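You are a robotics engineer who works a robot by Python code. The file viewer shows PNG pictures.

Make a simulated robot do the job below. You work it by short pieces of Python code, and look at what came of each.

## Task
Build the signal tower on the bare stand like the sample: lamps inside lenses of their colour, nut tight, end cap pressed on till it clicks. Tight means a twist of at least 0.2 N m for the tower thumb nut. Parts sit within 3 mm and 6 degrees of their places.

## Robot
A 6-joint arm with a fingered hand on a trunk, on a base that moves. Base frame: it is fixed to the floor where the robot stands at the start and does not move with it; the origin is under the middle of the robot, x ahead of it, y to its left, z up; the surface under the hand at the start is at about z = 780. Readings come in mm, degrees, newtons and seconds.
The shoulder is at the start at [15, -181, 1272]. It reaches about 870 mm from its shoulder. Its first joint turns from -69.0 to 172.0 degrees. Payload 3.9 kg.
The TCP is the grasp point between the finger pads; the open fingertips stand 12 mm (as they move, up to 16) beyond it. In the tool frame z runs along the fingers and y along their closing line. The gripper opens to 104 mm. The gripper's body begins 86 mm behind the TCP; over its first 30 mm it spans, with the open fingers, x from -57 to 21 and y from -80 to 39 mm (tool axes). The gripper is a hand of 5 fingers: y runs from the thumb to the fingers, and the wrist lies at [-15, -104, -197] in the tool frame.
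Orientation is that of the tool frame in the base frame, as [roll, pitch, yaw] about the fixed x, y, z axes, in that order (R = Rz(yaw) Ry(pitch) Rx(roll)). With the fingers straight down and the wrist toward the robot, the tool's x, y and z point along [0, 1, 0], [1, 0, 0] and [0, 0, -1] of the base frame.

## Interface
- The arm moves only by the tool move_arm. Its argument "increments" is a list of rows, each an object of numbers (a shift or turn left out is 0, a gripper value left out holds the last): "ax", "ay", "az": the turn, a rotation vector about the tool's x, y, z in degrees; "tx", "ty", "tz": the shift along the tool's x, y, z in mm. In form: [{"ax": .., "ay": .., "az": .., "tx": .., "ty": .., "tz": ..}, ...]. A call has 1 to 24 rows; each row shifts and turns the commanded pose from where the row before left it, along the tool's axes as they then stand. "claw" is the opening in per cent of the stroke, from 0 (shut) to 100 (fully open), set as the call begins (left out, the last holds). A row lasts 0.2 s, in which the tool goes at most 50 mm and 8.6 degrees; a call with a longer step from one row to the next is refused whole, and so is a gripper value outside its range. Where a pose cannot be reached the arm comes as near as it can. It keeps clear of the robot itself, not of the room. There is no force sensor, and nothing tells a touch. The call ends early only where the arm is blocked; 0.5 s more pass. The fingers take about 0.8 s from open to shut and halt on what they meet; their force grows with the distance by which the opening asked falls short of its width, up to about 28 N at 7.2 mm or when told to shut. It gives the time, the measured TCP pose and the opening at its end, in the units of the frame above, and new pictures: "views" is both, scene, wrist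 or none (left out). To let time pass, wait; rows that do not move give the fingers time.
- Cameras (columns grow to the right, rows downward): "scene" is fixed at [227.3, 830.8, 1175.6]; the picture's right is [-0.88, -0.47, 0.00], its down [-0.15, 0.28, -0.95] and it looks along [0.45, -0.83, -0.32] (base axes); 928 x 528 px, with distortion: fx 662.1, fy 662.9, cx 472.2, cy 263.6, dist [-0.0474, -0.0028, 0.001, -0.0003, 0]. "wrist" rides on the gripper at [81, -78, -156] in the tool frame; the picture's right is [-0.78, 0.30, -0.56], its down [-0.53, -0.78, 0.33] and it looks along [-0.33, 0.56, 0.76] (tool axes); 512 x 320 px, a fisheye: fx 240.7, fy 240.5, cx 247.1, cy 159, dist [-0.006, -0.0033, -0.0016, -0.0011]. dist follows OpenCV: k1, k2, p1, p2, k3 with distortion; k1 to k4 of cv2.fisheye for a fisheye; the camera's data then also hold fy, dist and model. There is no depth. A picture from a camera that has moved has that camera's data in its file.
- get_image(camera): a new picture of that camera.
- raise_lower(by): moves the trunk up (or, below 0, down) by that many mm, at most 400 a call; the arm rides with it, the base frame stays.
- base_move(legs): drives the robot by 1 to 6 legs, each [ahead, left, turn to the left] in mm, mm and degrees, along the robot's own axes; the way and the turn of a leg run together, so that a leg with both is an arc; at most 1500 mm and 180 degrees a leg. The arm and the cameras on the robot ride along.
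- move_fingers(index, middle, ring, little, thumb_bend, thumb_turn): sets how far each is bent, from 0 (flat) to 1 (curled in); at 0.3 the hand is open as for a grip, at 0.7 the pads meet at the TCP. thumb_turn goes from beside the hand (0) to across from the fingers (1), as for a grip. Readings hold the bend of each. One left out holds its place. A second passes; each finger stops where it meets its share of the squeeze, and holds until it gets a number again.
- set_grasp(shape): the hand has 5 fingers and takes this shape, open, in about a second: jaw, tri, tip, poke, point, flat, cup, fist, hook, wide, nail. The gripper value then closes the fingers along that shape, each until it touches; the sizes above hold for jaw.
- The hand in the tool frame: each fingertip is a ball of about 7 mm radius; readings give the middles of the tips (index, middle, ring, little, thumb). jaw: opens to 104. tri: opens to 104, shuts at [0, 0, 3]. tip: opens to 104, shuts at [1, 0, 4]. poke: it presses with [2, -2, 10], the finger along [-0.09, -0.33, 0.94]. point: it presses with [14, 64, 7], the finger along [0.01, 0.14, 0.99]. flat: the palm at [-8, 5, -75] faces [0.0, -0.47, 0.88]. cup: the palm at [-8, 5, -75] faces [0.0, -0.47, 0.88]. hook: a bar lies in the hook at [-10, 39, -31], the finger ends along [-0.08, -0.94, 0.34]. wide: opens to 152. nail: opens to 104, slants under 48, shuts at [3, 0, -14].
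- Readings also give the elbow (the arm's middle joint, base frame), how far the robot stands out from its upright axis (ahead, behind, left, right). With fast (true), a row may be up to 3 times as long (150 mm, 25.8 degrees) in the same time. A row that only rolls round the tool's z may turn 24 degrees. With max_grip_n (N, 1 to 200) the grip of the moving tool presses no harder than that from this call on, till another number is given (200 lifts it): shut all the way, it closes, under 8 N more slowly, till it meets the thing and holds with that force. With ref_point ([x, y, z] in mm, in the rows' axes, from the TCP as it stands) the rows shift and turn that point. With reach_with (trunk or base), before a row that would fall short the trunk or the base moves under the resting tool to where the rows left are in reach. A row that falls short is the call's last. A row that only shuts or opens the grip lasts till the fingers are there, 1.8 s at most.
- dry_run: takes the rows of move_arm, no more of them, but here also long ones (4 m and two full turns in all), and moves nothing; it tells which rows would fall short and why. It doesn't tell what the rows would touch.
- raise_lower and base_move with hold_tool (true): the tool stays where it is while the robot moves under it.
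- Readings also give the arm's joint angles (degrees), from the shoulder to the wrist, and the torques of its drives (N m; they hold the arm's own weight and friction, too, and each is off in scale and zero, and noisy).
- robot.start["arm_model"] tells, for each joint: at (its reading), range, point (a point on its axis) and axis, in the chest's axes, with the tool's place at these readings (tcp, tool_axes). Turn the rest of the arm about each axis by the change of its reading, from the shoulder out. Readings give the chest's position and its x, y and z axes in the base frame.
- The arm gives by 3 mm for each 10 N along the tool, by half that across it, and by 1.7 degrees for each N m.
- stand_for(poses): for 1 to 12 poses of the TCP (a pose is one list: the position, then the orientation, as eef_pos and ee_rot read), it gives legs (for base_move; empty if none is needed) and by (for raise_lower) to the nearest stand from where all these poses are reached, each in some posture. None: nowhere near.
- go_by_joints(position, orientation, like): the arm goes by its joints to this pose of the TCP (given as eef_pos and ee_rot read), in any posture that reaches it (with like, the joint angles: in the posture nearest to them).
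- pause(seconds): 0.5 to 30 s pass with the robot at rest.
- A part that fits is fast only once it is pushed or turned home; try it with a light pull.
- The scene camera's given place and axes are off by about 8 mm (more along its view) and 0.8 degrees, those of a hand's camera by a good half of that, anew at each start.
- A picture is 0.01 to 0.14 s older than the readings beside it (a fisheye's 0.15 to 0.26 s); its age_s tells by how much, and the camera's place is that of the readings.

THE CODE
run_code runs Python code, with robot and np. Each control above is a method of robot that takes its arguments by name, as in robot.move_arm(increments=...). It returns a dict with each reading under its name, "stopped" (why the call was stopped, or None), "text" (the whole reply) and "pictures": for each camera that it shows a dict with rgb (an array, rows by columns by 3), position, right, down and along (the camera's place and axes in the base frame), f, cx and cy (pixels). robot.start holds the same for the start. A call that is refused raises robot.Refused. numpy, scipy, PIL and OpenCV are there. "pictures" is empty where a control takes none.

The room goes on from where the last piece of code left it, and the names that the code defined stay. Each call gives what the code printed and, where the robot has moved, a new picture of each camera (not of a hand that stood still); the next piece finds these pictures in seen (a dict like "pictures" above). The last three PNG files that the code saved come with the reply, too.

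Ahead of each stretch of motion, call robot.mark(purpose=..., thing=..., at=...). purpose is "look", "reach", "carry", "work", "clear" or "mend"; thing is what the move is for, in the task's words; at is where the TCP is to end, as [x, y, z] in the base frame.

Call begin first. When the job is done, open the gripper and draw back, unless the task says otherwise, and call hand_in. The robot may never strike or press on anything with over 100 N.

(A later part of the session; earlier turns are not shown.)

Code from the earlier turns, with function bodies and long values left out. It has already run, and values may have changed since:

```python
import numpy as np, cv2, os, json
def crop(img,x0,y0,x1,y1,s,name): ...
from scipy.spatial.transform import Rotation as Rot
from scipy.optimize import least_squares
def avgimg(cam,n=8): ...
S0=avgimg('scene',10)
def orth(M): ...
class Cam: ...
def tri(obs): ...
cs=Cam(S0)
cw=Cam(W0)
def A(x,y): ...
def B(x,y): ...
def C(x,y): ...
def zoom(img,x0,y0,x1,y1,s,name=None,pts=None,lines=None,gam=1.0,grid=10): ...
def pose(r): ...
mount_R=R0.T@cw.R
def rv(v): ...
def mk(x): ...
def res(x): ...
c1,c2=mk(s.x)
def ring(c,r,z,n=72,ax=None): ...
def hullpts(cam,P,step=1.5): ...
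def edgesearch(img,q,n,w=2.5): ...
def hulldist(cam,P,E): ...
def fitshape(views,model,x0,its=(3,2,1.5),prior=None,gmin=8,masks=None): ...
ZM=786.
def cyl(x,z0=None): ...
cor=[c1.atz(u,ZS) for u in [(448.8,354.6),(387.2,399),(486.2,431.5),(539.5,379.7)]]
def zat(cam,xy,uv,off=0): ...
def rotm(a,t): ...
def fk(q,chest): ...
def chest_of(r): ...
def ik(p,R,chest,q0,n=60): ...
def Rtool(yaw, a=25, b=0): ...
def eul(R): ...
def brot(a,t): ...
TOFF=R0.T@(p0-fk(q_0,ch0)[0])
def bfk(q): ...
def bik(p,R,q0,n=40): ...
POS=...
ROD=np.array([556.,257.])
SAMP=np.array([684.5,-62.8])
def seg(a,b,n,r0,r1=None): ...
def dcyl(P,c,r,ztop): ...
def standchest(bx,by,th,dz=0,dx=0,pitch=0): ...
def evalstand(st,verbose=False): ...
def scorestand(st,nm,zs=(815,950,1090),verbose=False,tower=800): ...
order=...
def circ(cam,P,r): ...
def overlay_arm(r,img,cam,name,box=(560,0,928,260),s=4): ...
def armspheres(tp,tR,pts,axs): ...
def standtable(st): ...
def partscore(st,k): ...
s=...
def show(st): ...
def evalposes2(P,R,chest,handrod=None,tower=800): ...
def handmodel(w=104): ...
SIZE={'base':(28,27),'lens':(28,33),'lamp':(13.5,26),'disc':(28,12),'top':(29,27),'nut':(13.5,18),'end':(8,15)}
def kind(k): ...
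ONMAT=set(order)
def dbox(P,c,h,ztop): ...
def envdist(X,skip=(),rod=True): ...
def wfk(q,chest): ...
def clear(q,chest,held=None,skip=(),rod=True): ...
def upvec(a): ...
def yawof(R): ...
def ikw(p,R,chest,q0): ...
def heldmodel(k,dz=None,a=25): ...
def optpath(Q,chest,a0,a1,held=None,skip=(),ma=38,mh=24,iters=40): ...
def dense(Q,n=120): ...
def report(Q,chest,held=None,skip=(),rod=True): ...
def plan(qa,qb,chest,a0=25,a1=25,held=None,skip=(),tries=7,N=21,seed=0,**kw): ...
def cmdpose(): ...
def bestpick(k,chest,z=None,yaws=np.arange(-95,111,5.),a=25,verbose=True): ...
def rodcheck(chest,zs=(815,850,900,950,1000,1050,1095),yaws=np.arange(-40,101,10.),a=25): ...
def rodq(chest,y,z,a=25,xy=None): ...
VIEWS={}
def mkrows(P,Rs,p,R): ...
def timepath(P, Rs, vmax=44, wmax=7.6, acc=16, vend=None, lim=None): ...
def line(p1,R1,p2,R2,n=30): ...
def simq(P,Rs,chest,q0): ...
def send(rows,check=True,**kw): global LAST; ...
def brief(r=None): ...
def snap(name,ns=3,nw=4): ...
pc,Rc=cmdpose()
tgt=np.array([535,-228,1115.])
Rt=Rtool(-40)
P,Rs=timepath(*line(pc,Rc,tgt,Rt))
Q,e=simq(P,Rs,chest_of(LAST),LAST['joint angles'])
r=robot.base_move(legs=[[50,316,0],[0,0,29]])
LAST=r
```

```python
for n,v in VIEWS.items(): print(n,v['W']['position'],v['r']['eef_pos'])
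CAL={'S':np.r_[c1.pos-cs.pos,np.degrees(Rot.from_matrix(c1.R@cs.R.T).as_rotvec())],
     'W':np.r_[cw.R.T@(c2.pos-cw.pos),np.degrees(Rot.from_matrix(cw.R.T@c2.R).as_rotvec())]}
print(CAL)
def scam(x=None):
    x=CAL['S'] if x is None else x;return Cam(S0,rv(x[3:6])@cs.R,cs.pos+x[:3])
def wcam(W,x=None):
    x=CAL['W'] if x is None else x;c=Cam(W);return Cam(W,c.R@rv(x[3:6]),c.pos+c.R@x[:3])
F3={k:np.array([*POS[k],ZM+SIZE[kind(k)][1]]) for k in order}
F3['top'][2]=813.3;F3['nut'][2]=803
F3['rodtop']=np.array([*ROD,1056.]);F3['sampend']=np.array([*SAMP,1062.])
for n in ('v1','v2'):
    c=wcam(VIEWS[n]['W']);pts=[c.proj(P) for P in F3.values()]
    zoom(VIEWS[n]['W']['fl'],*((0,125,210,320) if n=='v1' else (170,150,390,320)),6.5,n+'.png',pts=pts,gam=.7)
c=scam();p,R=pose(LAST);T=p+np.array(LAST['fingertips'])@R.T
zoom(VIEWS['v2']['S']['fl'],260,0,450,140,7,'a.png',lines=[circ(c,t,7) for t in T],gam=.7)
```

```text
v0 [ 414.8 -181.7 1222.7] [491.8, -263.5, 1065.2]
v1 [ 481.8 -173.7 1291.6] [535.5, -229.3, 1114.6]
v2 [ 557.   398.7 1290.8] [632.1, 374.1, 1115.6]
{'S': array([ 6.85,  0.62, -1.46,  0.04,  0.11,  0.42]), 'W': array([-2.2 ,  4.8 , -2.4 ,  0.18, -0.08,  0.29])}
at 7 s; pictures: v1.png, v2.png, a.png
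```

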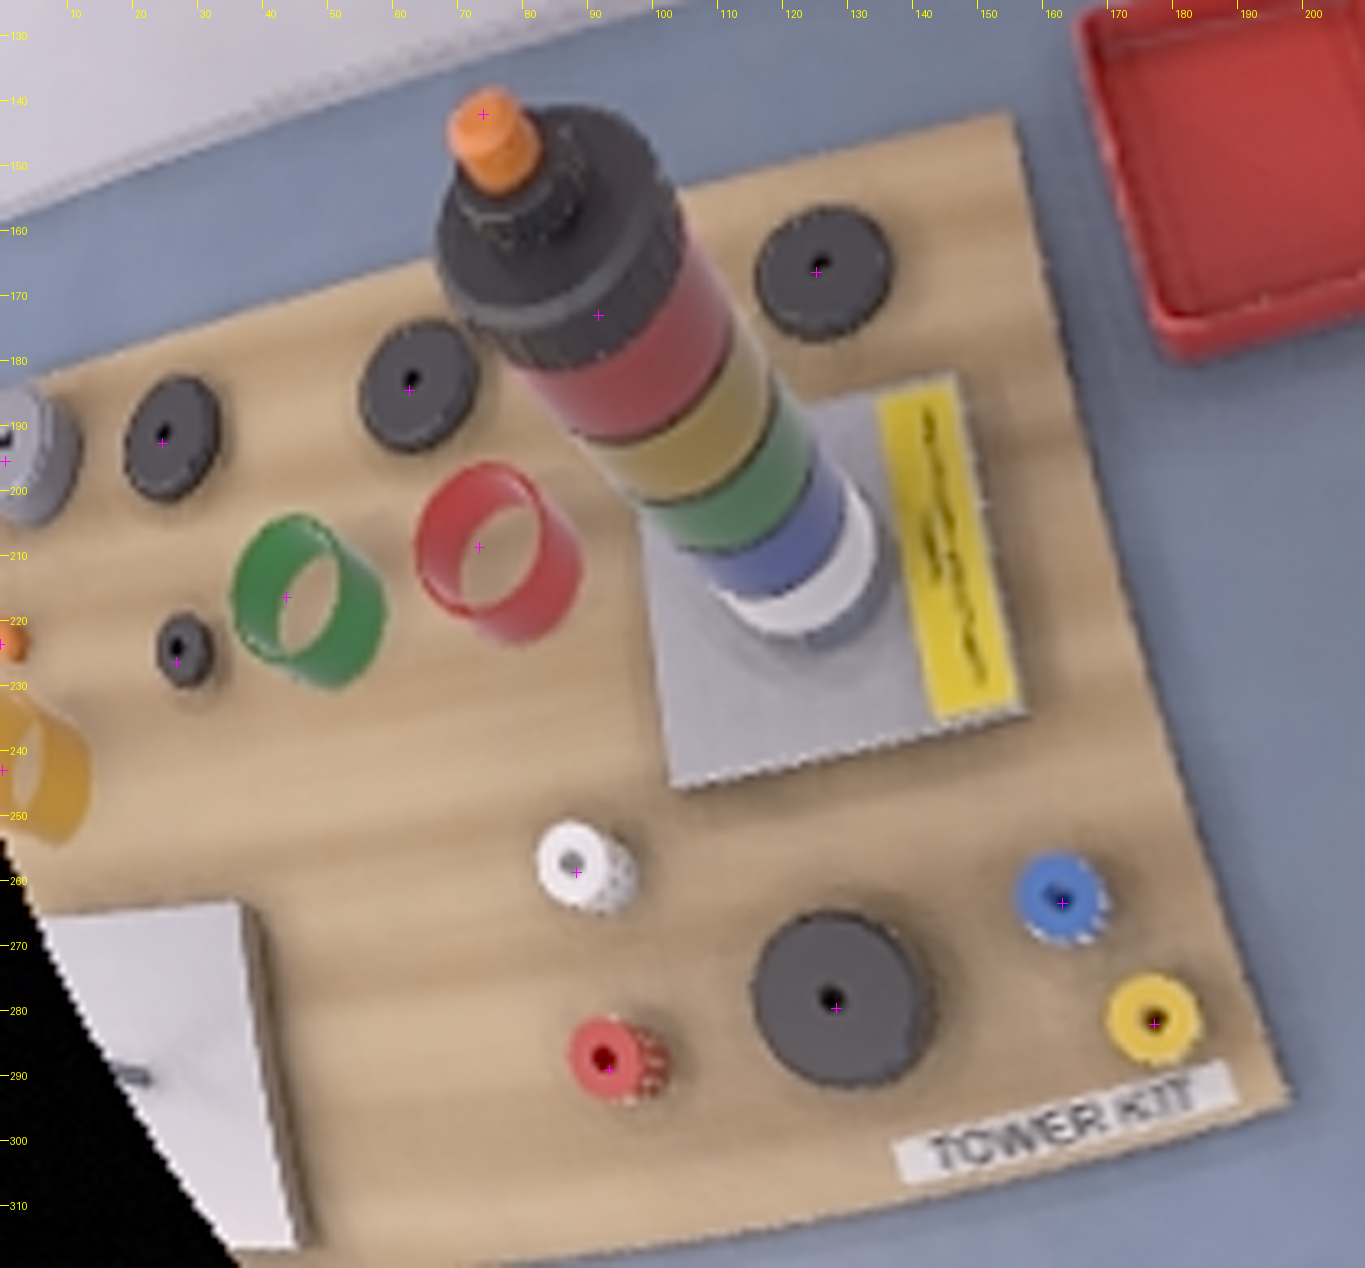

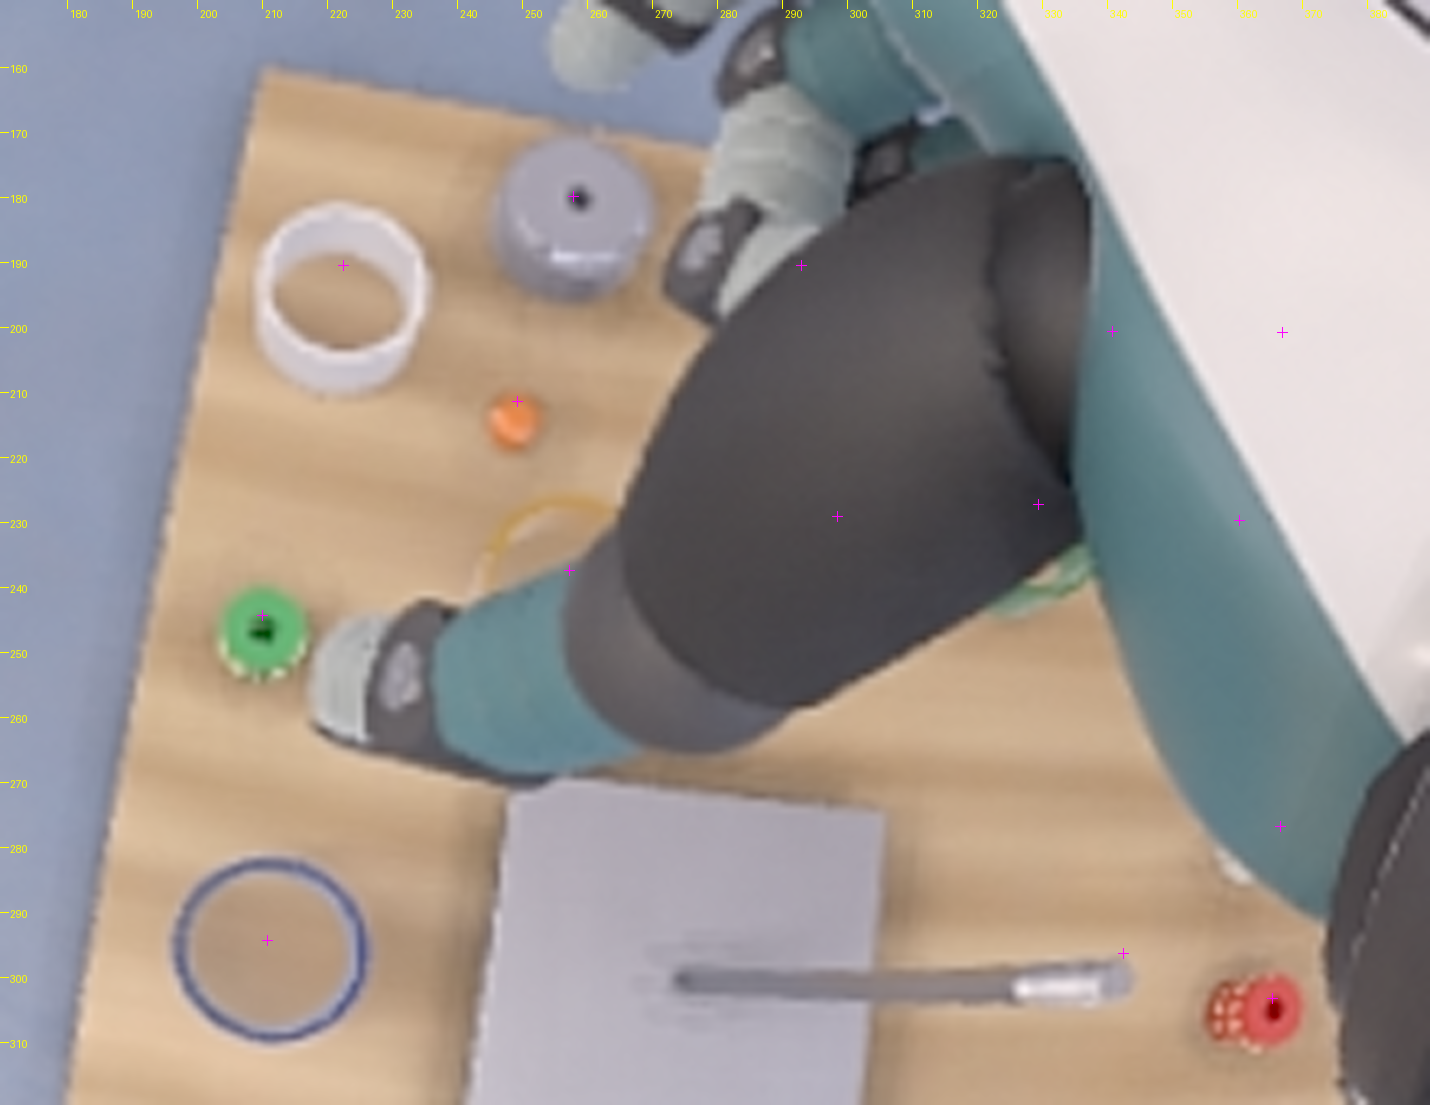

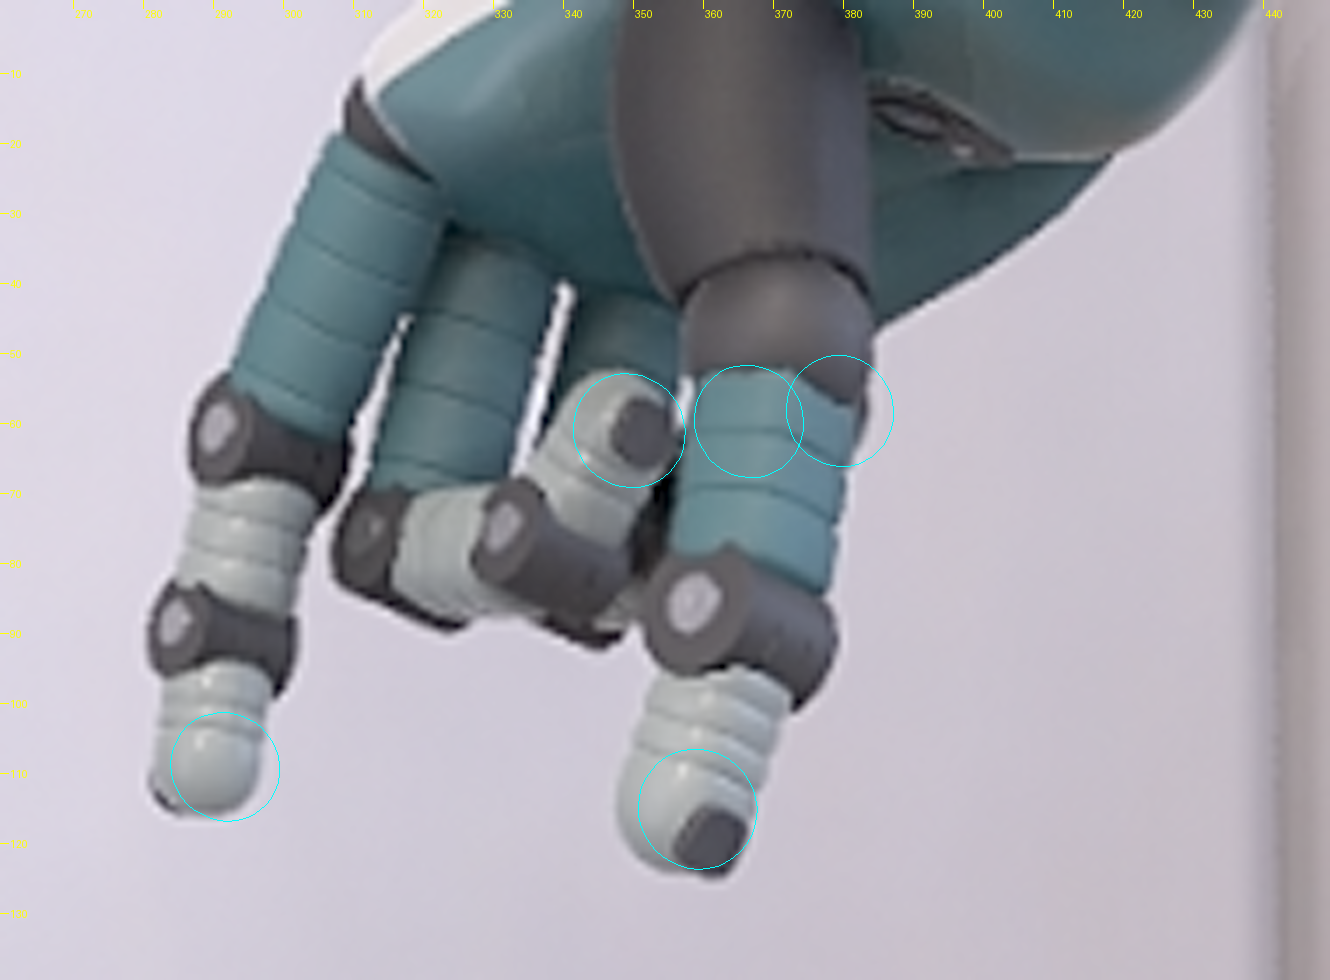

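```python
def lin(img): return img
def ringfind(cam,img,P,rings,rng=3.,ax=None,mask=None,fine=True):
    # rings: list of (r,dz,sign); sign +1: brighter outside, -1: brighter inside, 0: any colour edge
    Q=[];N=[];Sg=[]
    for r,dz,sg in rings:
        uv=cam.proj(ring(P,r,dz,48,ax));tg=np.roll(uv[:-1],-1,0)-np.roll(uv[:-1],1,0);n=np.stack([tg[:,1],-tg[:,0]],1);n/=np.linalg.norm(n,axis=1)[:,None]
        uv=uv[:-1];n*=np.sign(((uv-uv.mean(0))*n).sum(1))[:,None];Q.append(uv);N.append(n);Sg.append(np.full(48,sg))
    Q=np.vstack(Q);N=np.vstack(N);Sg=np.concatenate(Sg)
    if mask is not None: k=mask(Q);Q,N,Sg=Q[k],N[k],Sg[k]
    x0,y0=np.floor(Q.min(0)-rng-5).astype(int);x1,y1=np.ceil(Q.max(0)+rng+6).astype(int);x0=max(x0,0);y0=max(y0,0)
    sub=img[y0:y1,x0:x1];U=6;big=cv2.resize(sub,None,fx=U,fy=U,interpolation=cv2.INTER_CUBIC)
    def samp(xy): 
        m=((xy-[x0,y0]+.5)*U-.5).astype(np.float32);return cv2.remap(big,m[...,0],m[...,1],cv2.INTER_LINEAR,borderMode=cv2.BORDER_REPLICATE)
    def score(D):
        a=samp(Q[None]+D[:,None]+N[None]*.6)-samp(Q[None]+D[:,None]-N[None]*.6)
        g=np.where(Sg[None]==0,np.linalg.norm(a,axis=2),a.sum(2)/1.73*Sg[None]);return (np.sign(g)*np.abs(g)**.7).mean(1)
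    c=np.zeros(2)
    for w,st in ((rng,.35),(.4,.05)):
        g=np.arange(-w,w+1e-6,st);D=np.stack(np.meshgrid(g,g),-1).reshape(-1,2)+c;sc=score(D);c=D[sc.argmax()]
    return cam.proj(P)+c,sc.max()
RINGS={'lamp':[(4.5,0,1),(12.8,0,0)],'disc':[(4.5,0,1)],'base':[(4.5,0,1)],'top':[(4.5,0,1)],'nut':[(4.2,0,1)],'lens':[(28,0,0),(25,0,0)]}
OBS=[]  # (view, cam, feature, uv, sigma)
def detect(vn,cn,keys,rng=3.,sig=None,draw=None):
    v=VIEWS[vn];cam=viewcam(vn,cn);img=v[cn]['fl'];L=[];pts=[]
    for k in keys:
        uv,sc=ringfind(cam,img,F3[k],RINGS[kind(k)],rng);d=uv-cam.proj(F3[k])
        OBS[:]=[o for o in OBS if o[:3]!=(vn,cn,k)];OBS.append((vn,cn,k,uv,sig or (.35 if kind(k)=='lens' else .25)))
        print(vn,cn,k,uv,d,round(float(sc),1));L+=[cam.proj(ring(F3[k],r,dz))+d for r,dz,_ in RINGS[kind(k)]]
    if draw:
        a=np.vstack(L);x0,y0=a.min(0)-8;x1,y1=a.max(0)+8;zoom(img,x0,y0,x1,y1,min(10,1400/(x1-x0),1100/(y1-y0)),draw,lines=L,gam=.7)
VX={}
def viewcam(vn,cn,cal=None,vx=None):
    cal=cal or CAL
    if cn=='S':return scam(cal['S'])
    c=wcam(VIEWS[vn]['W'],cal['W']);x=VX.get(vn,np.zeros(6)) if vx is None else vx
    c.pos=c.pos+x[:3];c.R=rv(x[3:])@c.R;return c
detect('v0','S',['base','lampW','lensW','disc1','lampB','lensB','disc2','lampG','lensG','disc3','lampY','lensY','disc4','lampR','lensR','top','nut'],2.,draw='a.png')
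detect('v0','W',['lampW','disc1','lampB','disc2','lensG','lampY','disc4','lampR','lensR','top','nut'],2.)
detect('v1','W',['lampW','disc1','lampB','disc2','lensG','lampY','disc4','lampR','lensR','top','nut'],3.,draw='b.png')
detect('v2','W',['base','lensW','lampG','lensB','lampR'],3.,draw='c.png')
```

```text
v0 S base [254.93 347.89] [-2.2  -1.35] 31.0
v0 S lampW [510.43 306.12] [0.1 0.2] 29.9
v0 S lensW [234.29 380.51] [0.05 0.6 ] 14.4
v0 S disc1 [311.01 333.97] [ 0.1  -0.05] 20.2
v0 S lampB [578.85 278.22] [0.05 0.05] 16.9
v0 S lensB [402.79 431.6 ] [-0.2  0. ] 11.9
v0 S disc2 [375.2  302.42] [-0.15 -0.1 ] 19.0
v0 S lampG [312.34 418.22] [-0.2  0.5] 19.0
v0 S lensG [401.65 311.29] [-0.05  0.1 ] 12.5
v0 S disc3 [402.5 283.7] [0.  0.1] 20.0
v0 S lampY [608.27 279.89] [0.4  0.05] 20.7
v0 S lensY [348.35 367.42] [-0.2 -0.3] 7.2
v0 S disc4 [435.79 268.13] [0.4 0. ] 18.9
v0 S lampR [551.15 315.63] [0.05 0.1 ] 18.9
v0 S lensR [435.36 291.01] [0.25 0.05] 13.2
v0 S top [569.56 295.05] [-0.1  0.2] 20.4
v0 S nut [374.66 342.22] [-0.45 -0.05] 17.0
v0 W lampW [65.55 89.38] [-0.25 -0.1 ] 34.5
v0 W disc1 [76.85  8.05] [0.05 0.  ] 20.2
v0 W lampB [112.76 151.7 ] [-0.05 -0.05] 17.2
v0 W disc2 [107.95  30.44] [ 0.15 -0.15] 19.0
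v0 W lensG [71.24 32.12] [-0.35 -0.3 ] 18.6
v0 W lampY [107.16 176.76] [0.25 0.6 ] 20.1
v0 W disc4 [163.04  66.12] [0.05 0.2 ] 15.4
v0 W lampR [ 43.17 111.83] [ 0.2 -0.3] 21.8
v0 W lensR [96.82 49.2 ] [-0.2  -0.25] 15.3
v0 W top [ 75.08 133.76] [ 0.25 -0.05] 20.2
v0 W nut [52.38 26.79] [ 0.2  -0.25] 20.9
v1 W lampW [ 87.5  257.34] [-0.7  -1.45] 33.7
v1 W disc1 [ 24.7 191.1] [ 0.15 -1.75] 20.6
v1 W lampB [162.5  262.38] [-0.5  -1.15] 16.5
v1 W disc2 [ 62.83 182.91] [ 0.2 -1.8] 19.5
v1 W lensG [ 43.27 214.77] [-0.45 -1.8 ] 19.3
v1 W lampY [177.12 281.38] [-0.1  -0.75] 25.2
v1 W disc4 [125.74 165.03] [ 0.6  -1.45] 14.9
v1 W lampR [ 92.44 287.47] [-0.95 -1.8 ] 21.9
v1 W lensR [ 72.98 207.1 ] [-0.3  -1.75] 16.3
v1 W top [127.57 278.28] [-0.75 -1.4 ] 19.2
v1 W nut [ 26.72 224.11] [-0.05 -2.35] 22.6
v2 W base [258.61 180.15] [0.8  0.35] 26.2
v2 W lensW [222.95 191.84] [0.6  1.35] 18.0
v2 W lampG [209.92 246.31] [0.  2.1] 18.1
v2 W lensB [211.27 295.73] [0.5 1.4] 24.3
v2 W lampR [365.68 304.9 ] [0.3  1.65] 19.1
at 7 s; pictures: a.png, b.png, c.png
```

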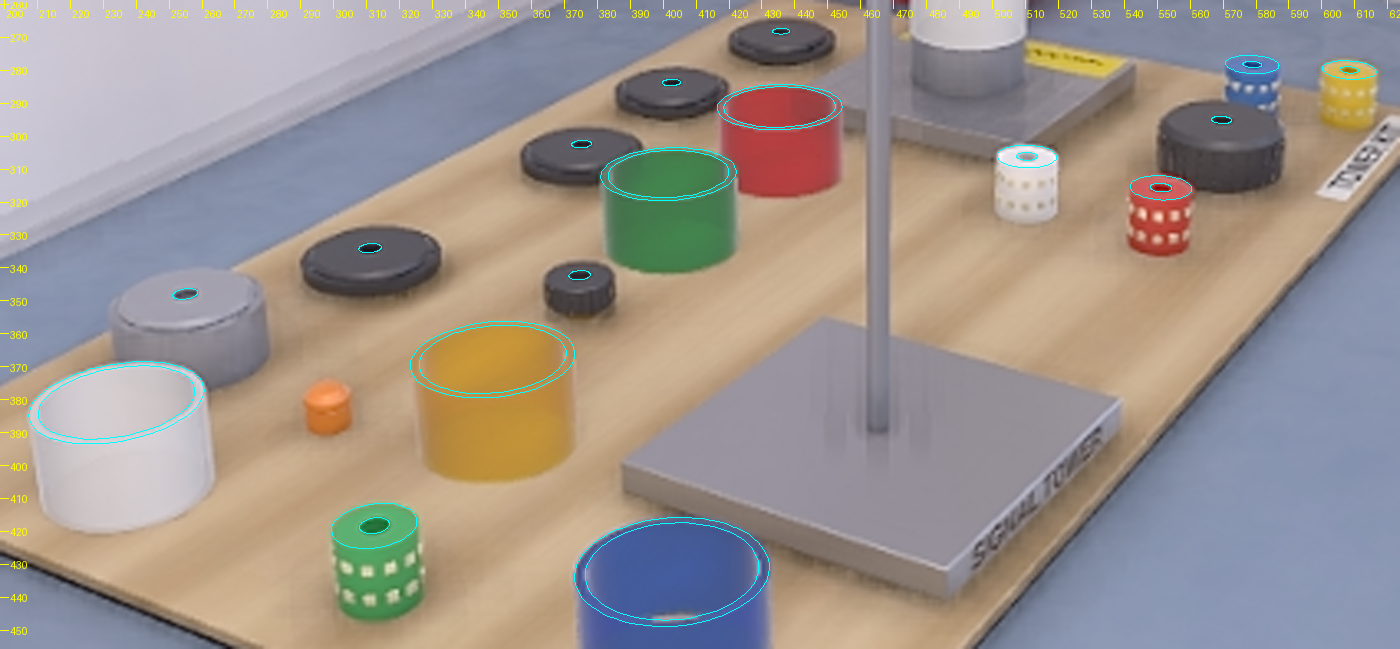

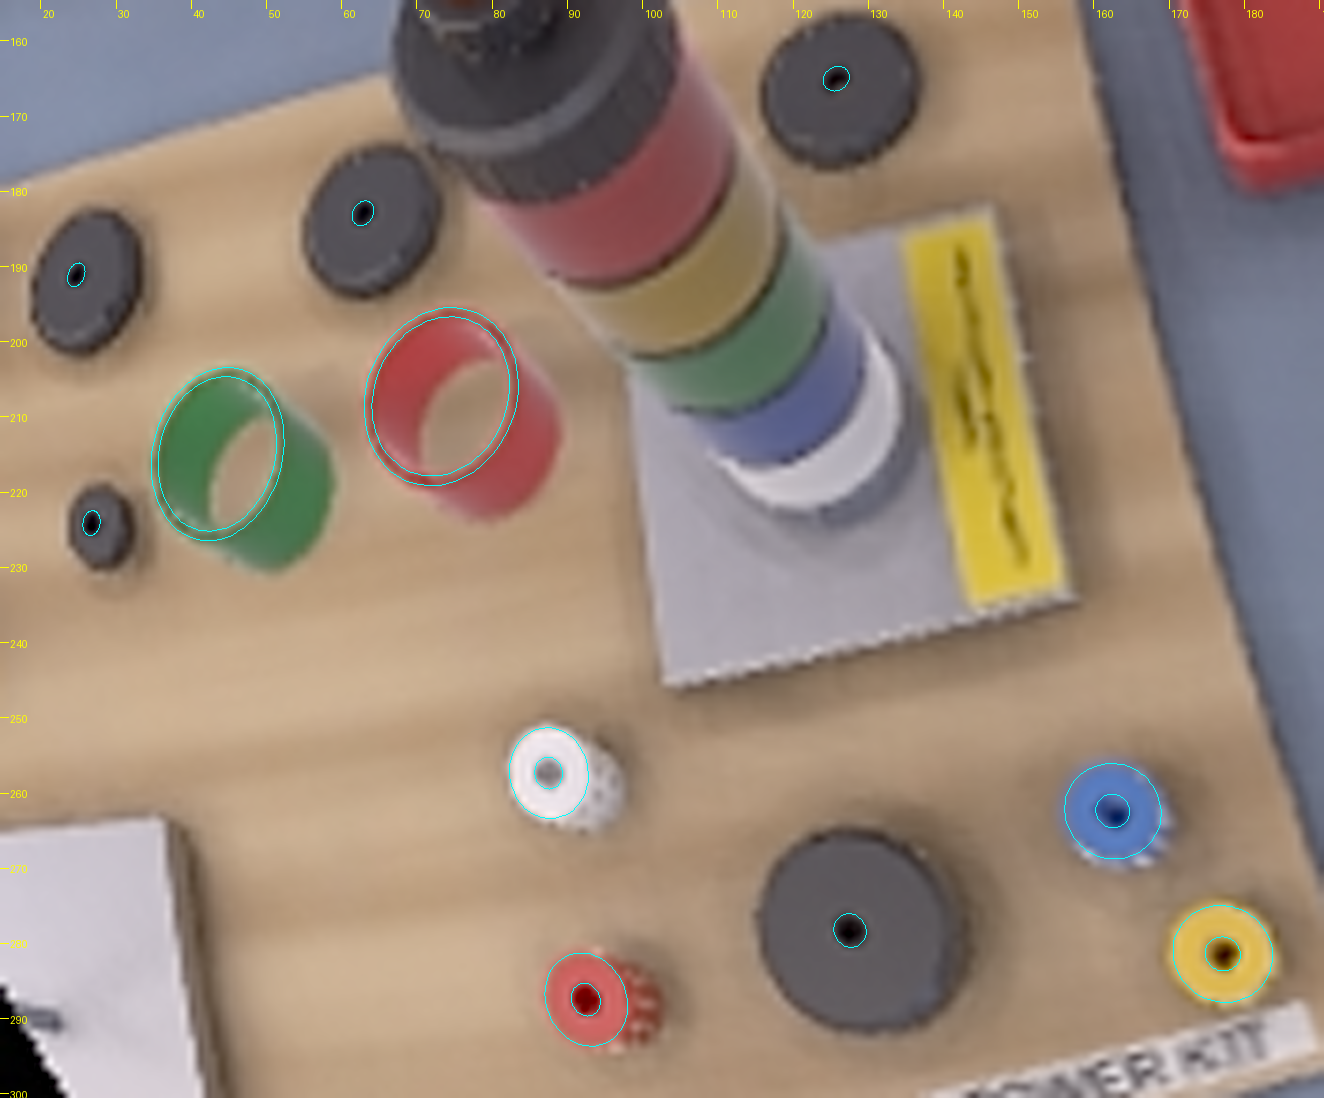

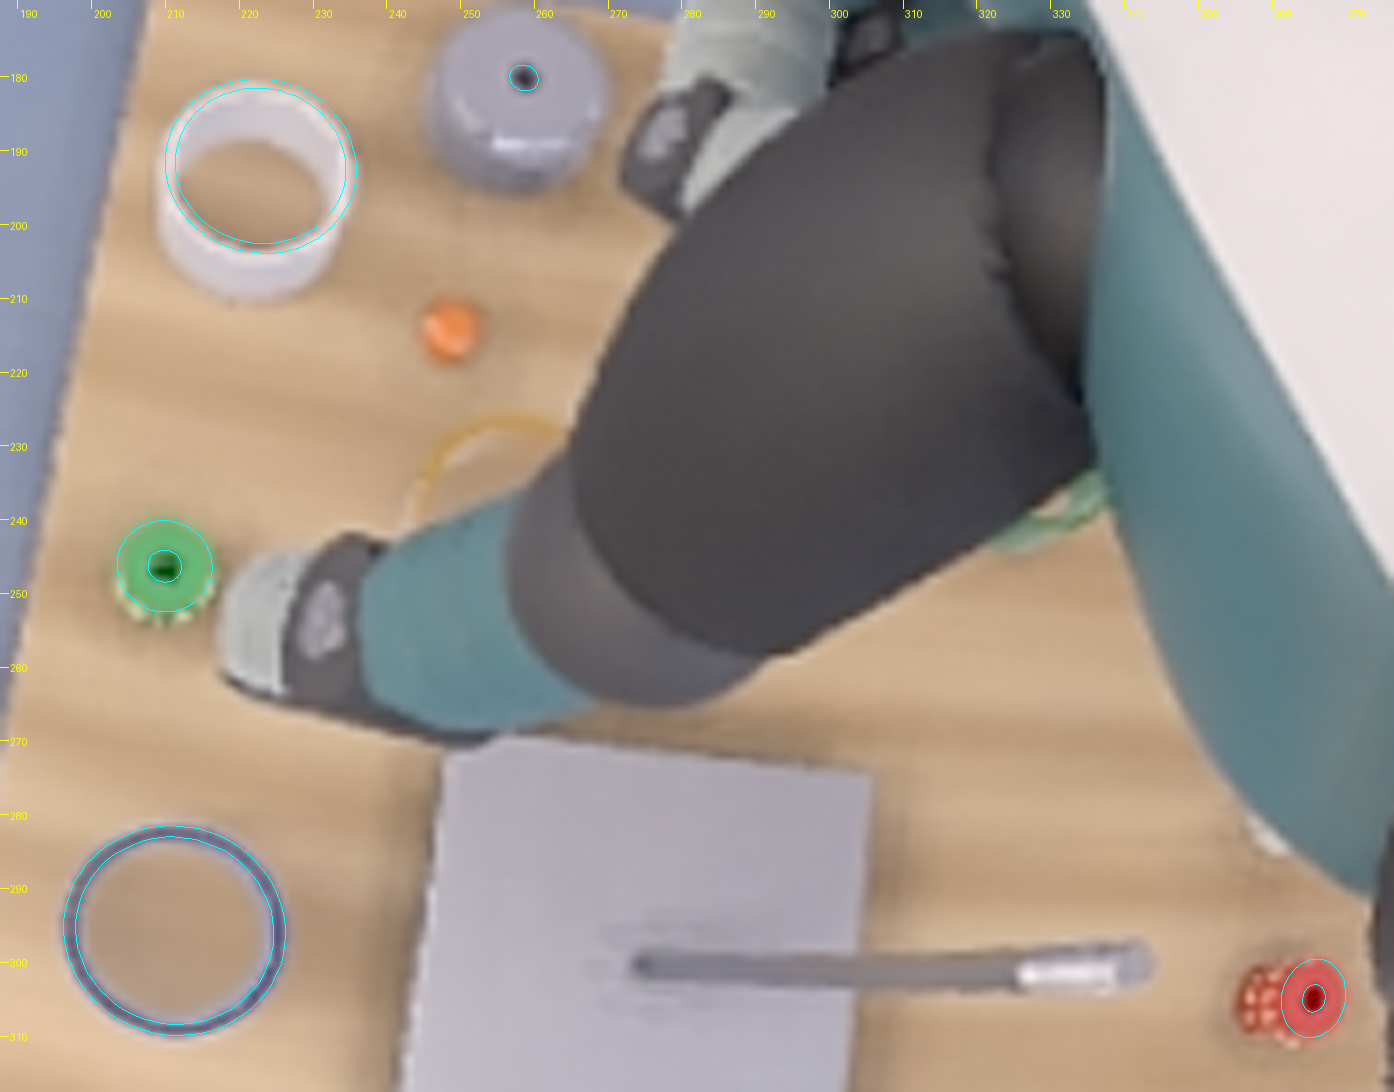

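```python
RINGS['lens']=[(28,0,0),(25,0,0),(28,-33,0),(25,-33,0)]
detect('v0','S',['lensW','lensB','lensG','lensY','lensR'],2.);detect('v0','W',['lensG','lensR'],2.);detect('v1','W',['lensG','lensR'],3.);detect('v2','W',['lensW','lensB'],3.)
def addobs(vn,cn,k,uv,sg,P=None):
    OBS[:]=[o for o in OBS if o[:3]!=(vn,cn,k)];OBS.append((vn,cn,k,np.array(uv,float),sg))
    if k not in F3: F3[k]=np.array(P,float)
V1=lambda x,y:((x+.5)/6.5-.5,125+(y+.5)/6.5-.5);V2=lambda x,y:(170+(x+.5)/6.5-.5,150+(y+.5)/6.5-.5)
addobs('v0','S','rodtop',(465.4,162.2),.4);addobs('v2','W','rodtop',V2(1116,980),.6)
addobs('v0','S','rodfoot',(465.0,388.3),.4,[*ROD,800]);addobs('v2','W','rodfoot',V2(683,979),.5);addobs('v1','W','rodfoot',V1(143,1078),.6)
addobs('v0','S','stc1',(448.8,354.6),.5,cor[0]);addobs('v0','W','stc1',C(135,283),.6);addobs('v1','W','stc1',V1(240,902),.5);addobs('v2','W','stc1',V2(885,812),.5)
addobs('v0','S','stc4',(539.5,379.7),.5,cor[3]);addobs('v1','W','stc4',V1(297,1249),.6)
addobs('v0','S','matBL',(150,404.5),.8,[859,440,786]);addobs('v2','W','matBL',V2(262,66),.5)
addobs('v0','S','matFR',A(1175,968),.6,[479,-161,786]);addobs('v0','W','matFR',C(556,1032),.5);addobs('v1','W','matFR',V1(1292,1100),.5)
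addobs('v0','S','matBR',A(168,787),.8,[860,-163,786]);addobs('v0','W','matBR',C(997,378),.5);addobs('v1','W','matBR',V1(1011,111),.5)
addobs('v0','S','sampend',(494.5,117.3),.5);addobs('v1','W','sampend',V1(483,118),.8)
addobs('v0','S','end',(297.8,376.8),.6);addobs('v2','W','end',V2(516,417),.6)
# fingertip balls: (view,cam,finger,uv,sigma)
TOBS=[('v0','S',4,(694.2,113.8),.6),('v0','S',0,(621.7,110),.6),('v2','S',0,(287.9,108.5),.6),('v2','S',4,(356.2,114.2),.7),
      ('v0','W',4,(223.5,268.5),1.2),('v0','W',0,(260,142.5),1.2),('v0','W',1,(273.5,152.5),1.2),('v0','W',2,(289,159.5),1.2),('v2','W',0,V2(594,46),.8),('v2','W',4,V2(368,682),1.2)]
STAND={'v0':0,'v1':0,'v2':1};SX={0:np.zeros(3),1:np.zeros(3)}
GROUPS=[['lampW','lampR','lampB','lampY','lampG'],['disc1','disc2','disc3','disc4'],['lensW','lensB','lensG','lensY','lensR'],['matBL','matFR','matBR'],['stc1','stc4','rodfoot']]
def standfix(p,R,vn,sx):
    b=np.array([*VIEWS[vn]['r']['robot x, y, heading'][:2],0]);M=rv([0,0,sx[2]]);return M@(p-b)+b+[sx[0],sx[1],0],M@R
def viewcam(vn,cn,cal=None,vx=None,sx=None):
    cal=cal or CAL
    if cn=='S':return scam(cal['S'])
    c=wcam(VIEWS[vn]['W'],cal['W']);x=VX.get(vn,np.zeros(6)) if vx is None else vx
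    c.pos,c.R=standfix(c.pos,c.R,vn,SX[STAND[vn]] if sx is None else sx);c.pos=c.pos+x[:3];c.R=rv(x[3:])@c.R;return c
MP=np.array([81.5,-77.8,-156.2]);MR=mount_R.copy()   # nominal mount, as the camera data use it
def tcp_from_cam(W):
    c=Cam(W);R=c.R@MR.T;return c.pos-R@MP,R
def BA(sv=(.8,.1),ss=(3,.3),verbose=True,tipsrc='read'):
    global CAL
    fs=sorted({o[2] for o in OBS});vs=sorted({o[0] for o in OBS if o[1]=='W'}|{o[0] for o in TOBS});sts=sorted(set(STAND.values())-{0})
    def un(x):
        cal={'S':x[:6],'W':x[6:12]};i=12;vx={v:x[i+6*j:i+6*j+6] for j,v in enumerate(vs)};i+=6*len(vs)
        sx={s:x[i+3*j:i+3*j+3] for j,s in enumerate(sts)};sx[0]=np.zeros(3);i+=3*len(sts)
        return cal,vx,sx,dict(zip(fs,x[i:].reshape(-1,3)))
    by={}
    for o in OBS: by.setdefault(('v0','S') if o[1]=='S' else o[:2],[]).append(o)
    def res(x,lab=None):
        cal,vx,sx,F=un(x);r=[cal['S'][:3]/6,cal['S'][3:]/.6,cal['W'][:3]/3.5,cal['W'][3:]/.35]
        for v in vs:r+=[vx[v][:3]/sv[0],vx[v][3:]/sv[1]]
        for s_ in sts:r+=[sx[s_][:2]/ss[0],sx[s_][2:]/ss[1]]
        cams={}
        for (vn,cn),os_ in by.items():
            c=cams[vn,cn]=viewcam(vn,cn,cal,vx.get(vn),sx[STAND[vn]]);e=c.proj(np.array([F[o[2]] for o in os_]))-np.array([o[3] for o in os_])
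            r.append((e/np.array([o[4] for o in os_])[:,None]).ravel())
            if lab is not None: lab+=[(o[:3],ee) for o,ee in zip(os_,e)]
        for vn,cn,f,uv,sg in TOBS:
            rr=VIEWS[vn]['r'];tip=np.array(rr['fingertips'][f])
            if cn=='W' or tipsrc=='cam': p,R=tcp_from_cam(VIEWS[vn]['W'])
            else: p,R=pose(rr)
            p,R=standfix(p,R,vn,sx[STAND[vn]]);cp=Cam(VIEWS[vn]['W']).pos;M=rv(vx[vn][3:]);T=M@(p+R@tip-cp)+cp+vx[vn][:3]
            c=cams.get(('v0','S') if cn=='S' else (vn,cn)) or viewcam(vn,cn,cal,vx.get(vn),sx[STAND[vn]]);e=c.proj(T)-uv;r.append(e/sg)
            if lab is not None: lab.append(((vn,cn,'tip%d'%f),e))
        for g in GROUPS:
            z=np.array([F[k][2] for k in g if k in F]);r.append((z-z.mean())/.15)
        r.append((F['rodtop'][:2]-F['rodfoot'][:2])/.3)
        r.append([(F['lampW'][2]-F['matFR'][2]-26)/1.,(F['end'][2]-F['matFR'][2]-15)/1.])
        return np.concatenate(r)
    x0=np.r_[CAL['S'],CAL['W'],np.concatenate([VX.get(v,np.zeros(6)) for v in vs]),np.concatenate([SX[s_] for s_ in sts]),np.concatenate([F3[k] for k in fs])]
    so=least_squares(res,x0,loss='soft_l1',x_scale='jac',max_nfev=40);cal,vx,sx,F=un(so.x)
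    CAL=cal;VX.update(vx);SX.update(sx);F3.update(F);lab=[];res(so.x,lab)
    cov=np.linalg.inv(so.jac.T@so.jac);sd=un(np.sqrt(np.diag(cov)))
    print('cost',round(so.cost,1),'n',len(so.fun),len(so.x),'CAL',CAL,'sd',sd[0],'SX',SX)
    if verbose:
        for v in vs:print(v,VX[v])
        print('outliers',[(l,e.round(1).tolist()) for l,e in lab if np.abs(e).max()>.7])
        for k in fs:print(k,F3[k],sd[3][k])
BA(tipsrc='cam',verbose=False);BA()
```

```text
v0 S lensW [234.24 380.36] [0.   0.45] 11.0
v0 S lensB [402.89 431.3 ] [-0.1 -0.3] 11.4
v0 S lensG [401.7  311.34] [0.   0.15] 11.8
v0 S lensY [348.2  367.42] [-0.35 -0.3 ] 6.9
v0 S lensR [435.36 291.01] [0.25 0.05] 11.6
v0 W lensG [71.24 32.22] [-0.35 -0.2 ] 17.3
v0 W lensR [96.77 49.35] [-0.25 -0.1 ] 14.3
v1 W lensG [ 43.42 214.87] [-0.3 -1.7] 17.5
v1 W lensR [ 73.18 207.3 ] [-0.1  -1.55] 14.2
v2 W lensW [222.3  192.94] [-0.05  2.45] 15.7
v2 W lensB [211.07 295.68] [0.3  1.35] 21.2
cost 17.9 n 211 111 CAL {'S': array([10.41, -0.97, -4.45, -0.16,  0.14,  0.28]), 'W': array([-0.84,  3.25, -1.89, -0.  , -0.23,  0.06])} sd {'S': array([4.34, 4.01, 1.51, 0.07, 0.1 , 0.23]), 'W': array([0.74, 0.71, 0.98, 0.13, 0.15, 0.18])} SX {0: array([0., 0., 0.]), 1: array([2.89, 1.16, 0.01])}
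cost 17.0 n 211 111 CAL {'S': array([ 9.78, -0.84, -3.63, -0.12,  0.15,  0.3 ]), 'W': array([-0.87,  3.14, -2.3 ,  0.  , -0.25,  0.04])} sd {'S': array([4.29, 3.99, 1.43, 0.07, 0.1 , 0.22]), 'W': array([0.74, 0.71, 1.  , 0.14, 0.15, 0.17])} SX {0: array([0., 0., 0.]), 1: array([2.51, 1.14, 0.  ])}
v0 [-0.07 -0.12  0.86  0.03 -0.05 -0.05]
v1 [-0.16  0.06 -0.54 -0.03  0.13  0.2 ]
v2 [ 0.14  0.08 -0.08  0.04 -0.02 -0.01]
outliers [(('v0', 'S', 'matBL'), [-0.5, -1.6]), (('v1', 'W', 'sampend'), [-0.4, -0.8]), (('v2', 'W', 'matBL'), [-0.1, 0.9]), (('v0', 'W', 'tip4'), [-2.0, -0.4]), (('v0', 'W', 'tip0'), [0.7, 0.5]), (('v0', 'W', 'tip2'), [0.0, 1.4]), (('v2', 'W', 'tip4'), [0.8, 0.3])]
base [815.92 317.15 815.55] [2.7  2.59 1.67]
disc1 [808.23 226.46 799.3 ] [2.35 2.13 1.65]
disc2 [799.97  94.58 799.32] [2.05 1.79 1.65]
disc3 [809.28   8.79 799.32] [2.11 2.01 1.66]
disc4 [802.37 -81.78 799.33] [1.87 1.52 1.65]
end [737.12 329.1  802.4 ] [2.72 2.59 1.79]
lampB [ 557.73 -116.18  813.27] [1.18 1.06 1.49]
lampG [650.43 401.41 813.26] [2.63 2.49 1.49]
lampR [539.98  43.96 813.26] [1.45 1.39 1.48]
lampW [603.22  40.42 813.25] [1.5  1.39 1.49]
lampY [ 514.25 -132.1   813.24] [1.14 1.04 1.49]
lensB [551.99 385.59 820.38] [2.48 2.39 1.51]
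lensG [717.6  144.48 820.38] [1.96 1.81 1.51]
lensR [717.63  57.01 820.38] [1.78 1.6  1.51]
lensW [767.71 393.65 820.4 ] [2.79 2.64 1.51]
lensY [678.5  308.72 820.38] [2.42 2.33 1.51]
matBL [861.51 436.49 787.11] [3.58 3.11 1.68]
matBR [ 858.69 -164.21  787.12] [2.36 1.89 1.68]
matFR [ 478.85 -161.75  787.14] [1.25 1.23 1.66]
nut [712.76 213.66 804.09] [2.12 1.97 1.61]
rodfoot [555.67 257.85 801.86] [2.07 2.02 1.59]
rodtop [ 555.57  257.81 1055.63] [2.07 2.02 0.91]
sampend [ 683.4   -61.9  1061.73] [1.63 1.71 1.17]
stc1 [614.37 193.68 801.81] [1.98 1.94 1.6 ]
stc4 [490.91 198.55 801.82] [1.95 2.13 1.6 ]
top [543.99 -38.2  814.26] [1.29 1.19 1.51]
at 7 s; pictures: none, as the robot has not moved
```

```python
def sync():
    global ROD,ZM,SAMP
    sx=SX[STAND_NOW];b=np.array([*LAST['robot x, y, heading'][:2],0]);M=rv([0,0,-sx[2]])
    f=lambda P:M@(P-b-[sx[0],sx[1],0])+b
    for k in order:
        if k in ONMAT: POS[k]=tuple(f(F3[k])[:2])
    ROD=f(F3['rodtop'])[:2];ZM=F3['lampW'][2]-26 if 'lampW' in F3 else ZM
STAND_NOW=1;sync()
G=np.array([.3,-.8,3.8])
def tcp_for(P,R): return np.array(P,float)-R@G
def qnow(): return np.array(LAST['joint angles'],float)
def transit(p_to,R_to,qgoal,a0=25,a1=25,held=None,skip=(),start=None,**kw):
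    chest=chest_of(LAST)
    p_from,R_from=start if start is not None else cmdpose()
    qa=ikw(p_from,R_from,chest,qnow())[0][0];qb,e=ikw(p_to,R_to,chest,qgoal);assert e[0]<1,e
    Q,c,rep=plan(qa,qb[0],chest,a0,a1,held,skip,**kw);Qd=dense(Q);tp,tR,_,_=wfk(Qd,chest);tp=tp+tR@TOFF
    t=np.linspace(0,1,len(tp))[:,None];tp=tp+(p_from-tp[0])*(1-t)+(p_to-tp[-1])*t
    yw=np.unwrap(yawof(tR),period=360);Rs=np.array([Rtool(y,a) for y,a in zip(yw,np.linspace(a0,a1,len(yw)))])
    e0=Rot.from_matrix(R_from@Rs[0].T).as_rotvec();e1=Rot.from_matrix(R_to@Rs[-1].T).as_rotvec()
    Rs=Rot.from_rotvec(e0*(1-t)+e1*t).as_matrix()@Rs
    print('transit',rep,round(c));return tp,Rs
def checkpath(P,Rs,held=None,skip=(),rod=True,pr=True):
    chest=chest_of(LAST);Q,e=simq(P,Rs,chest,qnow());rep=report(Q,chest,held,skip,rod)
    if pr:print('rows',len(P),'ikerr %.1f'%e,rep,'max dq',np.abs(np.diff(Q,axis=0)).max(0).round() if len(Q)>1 else '')
    return Q
HAND=handmodel(76)
B_=bestpick('base',chest_of(LAST))
Rg=Rtool(-48);pg=tcp_for([*POS['base'],ZM+16],Rg);pre=pg+[0,0,48]
pc,Rc=cmdpose();print(pc,pose(LAST)[0],eul(Rc))
tp,Rs=transit(pre,Rg,B_[-50][2],start=(pc,Rc))
P,Rs=timepath(tp,Rs);Q=checkpath(P,Rs);print(np.c_[P,yawof(Rs)])
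rows=mkrows(P,Rs,pc,Rc);print(robot.dry_run(increments=rows)['text'])
```

```text
-65.0 [ 57.   3.   0.   6. -49. -50. 129.] {'arm': 50, 'hand': 9, 'own': 111, 'sv': 6, 'jm': 4, 'tall': 145}
-60.0 [ 50.   4.   0.  20. -44. -51. 117.] {'arm': 48, 'hand': 9, 'own': 105, 'sv': 30, 'jm': 18, 'tall': 139}
-55.0 [ 47.   5.   0.  27. -40. -50. 109.] {'arm': 42, 'hand': 9, 'own': 101, 'sv': 41, 'jm': 25, 'tall': 133}
-50.0 [ 44.   5.   0.  32. -36. -49. 102.] {'arm': 35, 'hand': 9, 'own': 98, 'sv': 48, 'jm': 28, 'tall': 128}
-45.0 [ 42.   6.   0.  36. -32. -47.  95.] {'arm': 28, 'hand': 9, 'own': 97, 'sv': 54, 'jm': 29, 'tall': 124}
-40.0 [ 41.   7.   0.  39. -27. -45.  87.] {'arm': 20, 'hand': 9, 'own': 97, 'sv': 58, 'jm': 30, 'tall': 122}
-35.0 [ 40.   8.   0.  41. -21. -44.  80.] {'arm': 12, 'hand': 9, 'own': 98, 'sv': 61, 'jm': 31, 'tall': 121}
[ 630.46  375.18 1115.87] [ 632.1  374.1 1115.6] [np.float64(-179.94674246849235), np.float64(-24.988149129556085), np.float64(78.2660886650144)]
transit {'arm': 32, 'hand': 30, 'own': 60, 'sv': 71, 'jm': 4, 'L': 325, 'turn': 36} 3941
rows 10 ikerr 0.2 {'arm': 32, 'hand': 30, 'own': 60, 'sv': 73, 'jm': 6, 'L': 313, 'turn': 35} max dq [ 3.  1.  0. 11.  3.  7.  7.]
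[[ 637.84  373.7  1106.58  -13.16]
 [ 654.02  370.33 1085.89  -16.33]
 [ 677.96  364.98 1054.49  -21.05]
 [ 702.8   358.88 1020.91  -25.97]
 [ 727.07  352.22  987.03  -30.8 ]
 [ 750.7   344.84  952.85  -35.54]
 [ 773.57  336.36  918.4   -40.15]
 [ 794.16  326.62  885.77  -44.32]
 [ 807.04  318.47  864.18  -46.91]
 [ 812.55  314.14  854.57  -48.  ]]
every row is in reach
fingertips at the last pose, as now bent (base frame): [[844.0, 281.0, 851.0], [789.0, 298.0, 893.0], [774.0, 289.0, 894.0], [763.0, 280.0, 895.0], [781.0, 351.0, 852.0]]
at 7 s; pictures: scene, wrist
```

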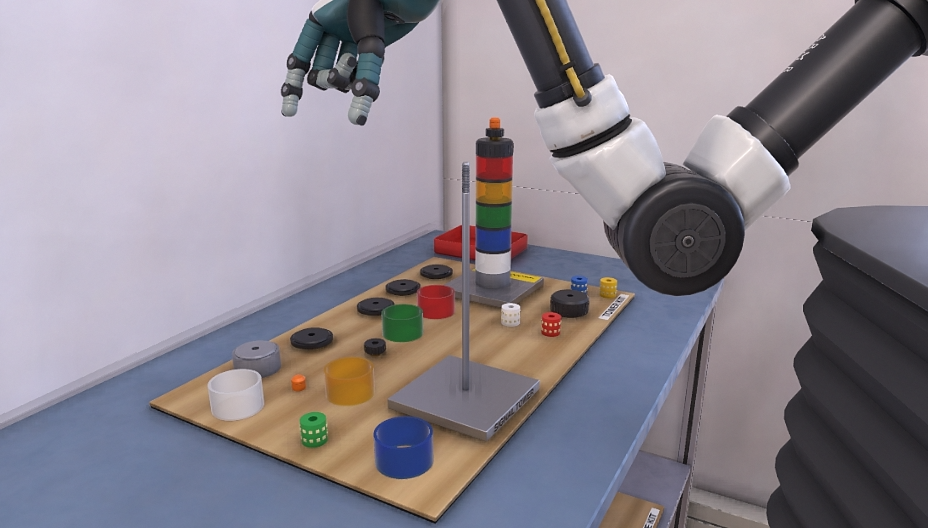

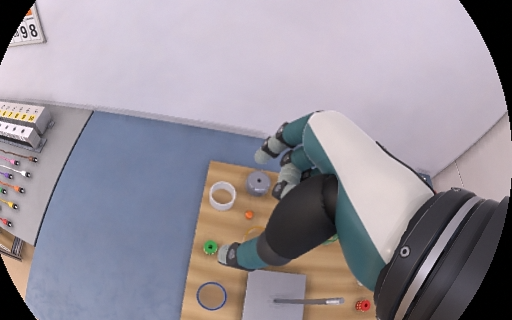

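```python
overlay_arm(LAST,VIEWS['v2']['S']['fl'],scam(),'a.png',box=(260,0,928,320),s=2.3)
tp_,tR_,da,dh,ds,sv=clear(Q,chest_of(LAST));print(da.round())
```

```text
[[360. 327. 298. 269. 242. 212. 168. 139. 122. 119. 129. 136. 146. 158. 171. 183. 206. 188. 158.]
 [360. 328. 300. 272. 245. 216. 171. 144. 121. 113. 119. 123. 130. 141. 152. 163. 185. 167. 140.]
 [361. 329. 303. 275. 249. 221. 169. 150. 121. 106. 105. 105. 108. 116. 125. 134. 155. 137. 114.]
 [362. 330. 304. 277. 252. 224. 164. 153. 119. 100.  93.  88.  87.  92.  99. 106. 126. 107.  92.]
 [362. 330. 304. 277. 251. 224. 162. 153. 115.  93.  82.  74.  70.  72.  77.  84. 105.  83.  80.]
 [361. 329. 302. 274. 248. 220. 165. 148. 109.  84.  72.  63.  58.  58.  64.  71.  92.  67.  80.]
 [360. 327. 299. 270. 243. 213. 160. 140. 100.  74.  61.  53.  49.  53.  60.  68.  91.  65.  94.]
 [359. 324. 294. 264. 234. 202. 148. 129.  90.  62.  50.  43.  42.  49.  60.  72.  98.  74. 110.]
 [357. 322. 291. 259. 227. 193. 138. 118.  81.  53.  41.  35.  37.  46.  59.  74. 101.  84. 120.]
 [357. 320. 289. 256. 224. 189. 133. 113.  77.  49.  37.  32.  34.  45.  59.  74. 102.  88. 125.]]
at 7 s; pictures: a.png
```

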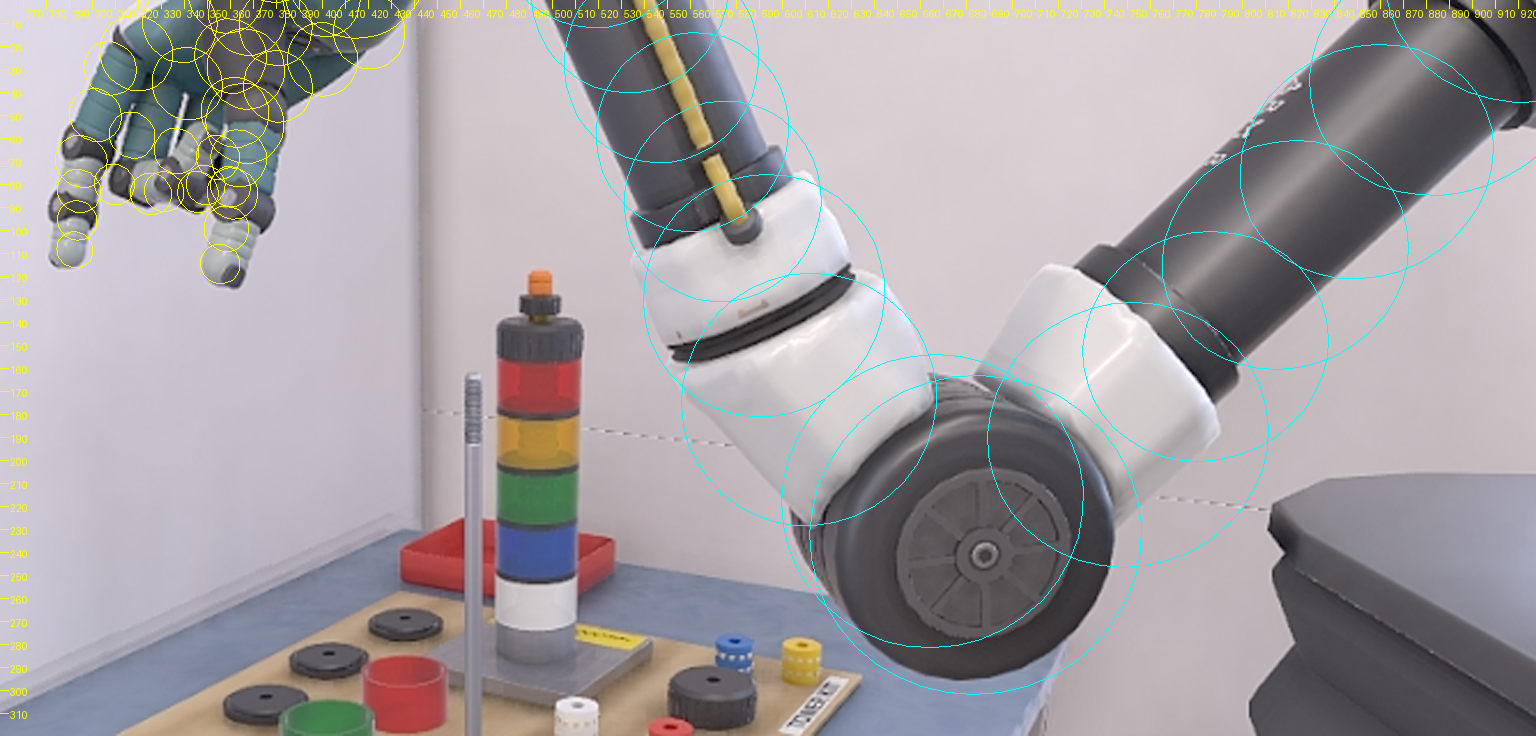

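```python
UA=0.
robot.mark(purpose='reach',thing='grey tower base',at=[float(x) for x in pg])
send(rows,claw=74);brief();print(pre)
snap('v3');STAND['v3']=1
p,R=pose(LAST);p2,R2=tcp_from_cam(VIEWS['v3']['W']);print(p,p2,np.degrees(Rot.from_matrix(R2@R.T).as_rotvec()))
c=viewcam('v3','W');zoom(VIEWS['v3']['W']['fl'],120,60,380,320,4.5,'a.png',pts=[c.proj(F3[k]) for k in F3],gam=.7)
c=scam();T=p+np.array(LAST['fingertips'])@R.T
zoom(VIEWS['v3']['S']['fl'],190,130,480,400,4.5,'b.png',lines=[circ(c,t,7) for t in T],gam=.7)
```

```text
t 10.0 p [816.1 314.1 855.4] yaw -47.9 up [ 0.42  0.   -0.91] w 75.3 tips [0.6, 46.0, 3.5] [0.5, -46.8, 2.6] q [41.2, 6.0, 0.0, 47.1, -29.5, -57.4, 91.6] tq [17.62, 2.13, -0.98, 7.23, -1.27, 0.31, 0.02]
[812.55 314.14 854.57]
[816.1 314.1 855.4] [814.69 312.55 853.86] [-0.04  0.02  0.01]
at 10 s; pictures: scene, wrist, a.png, b.png
```

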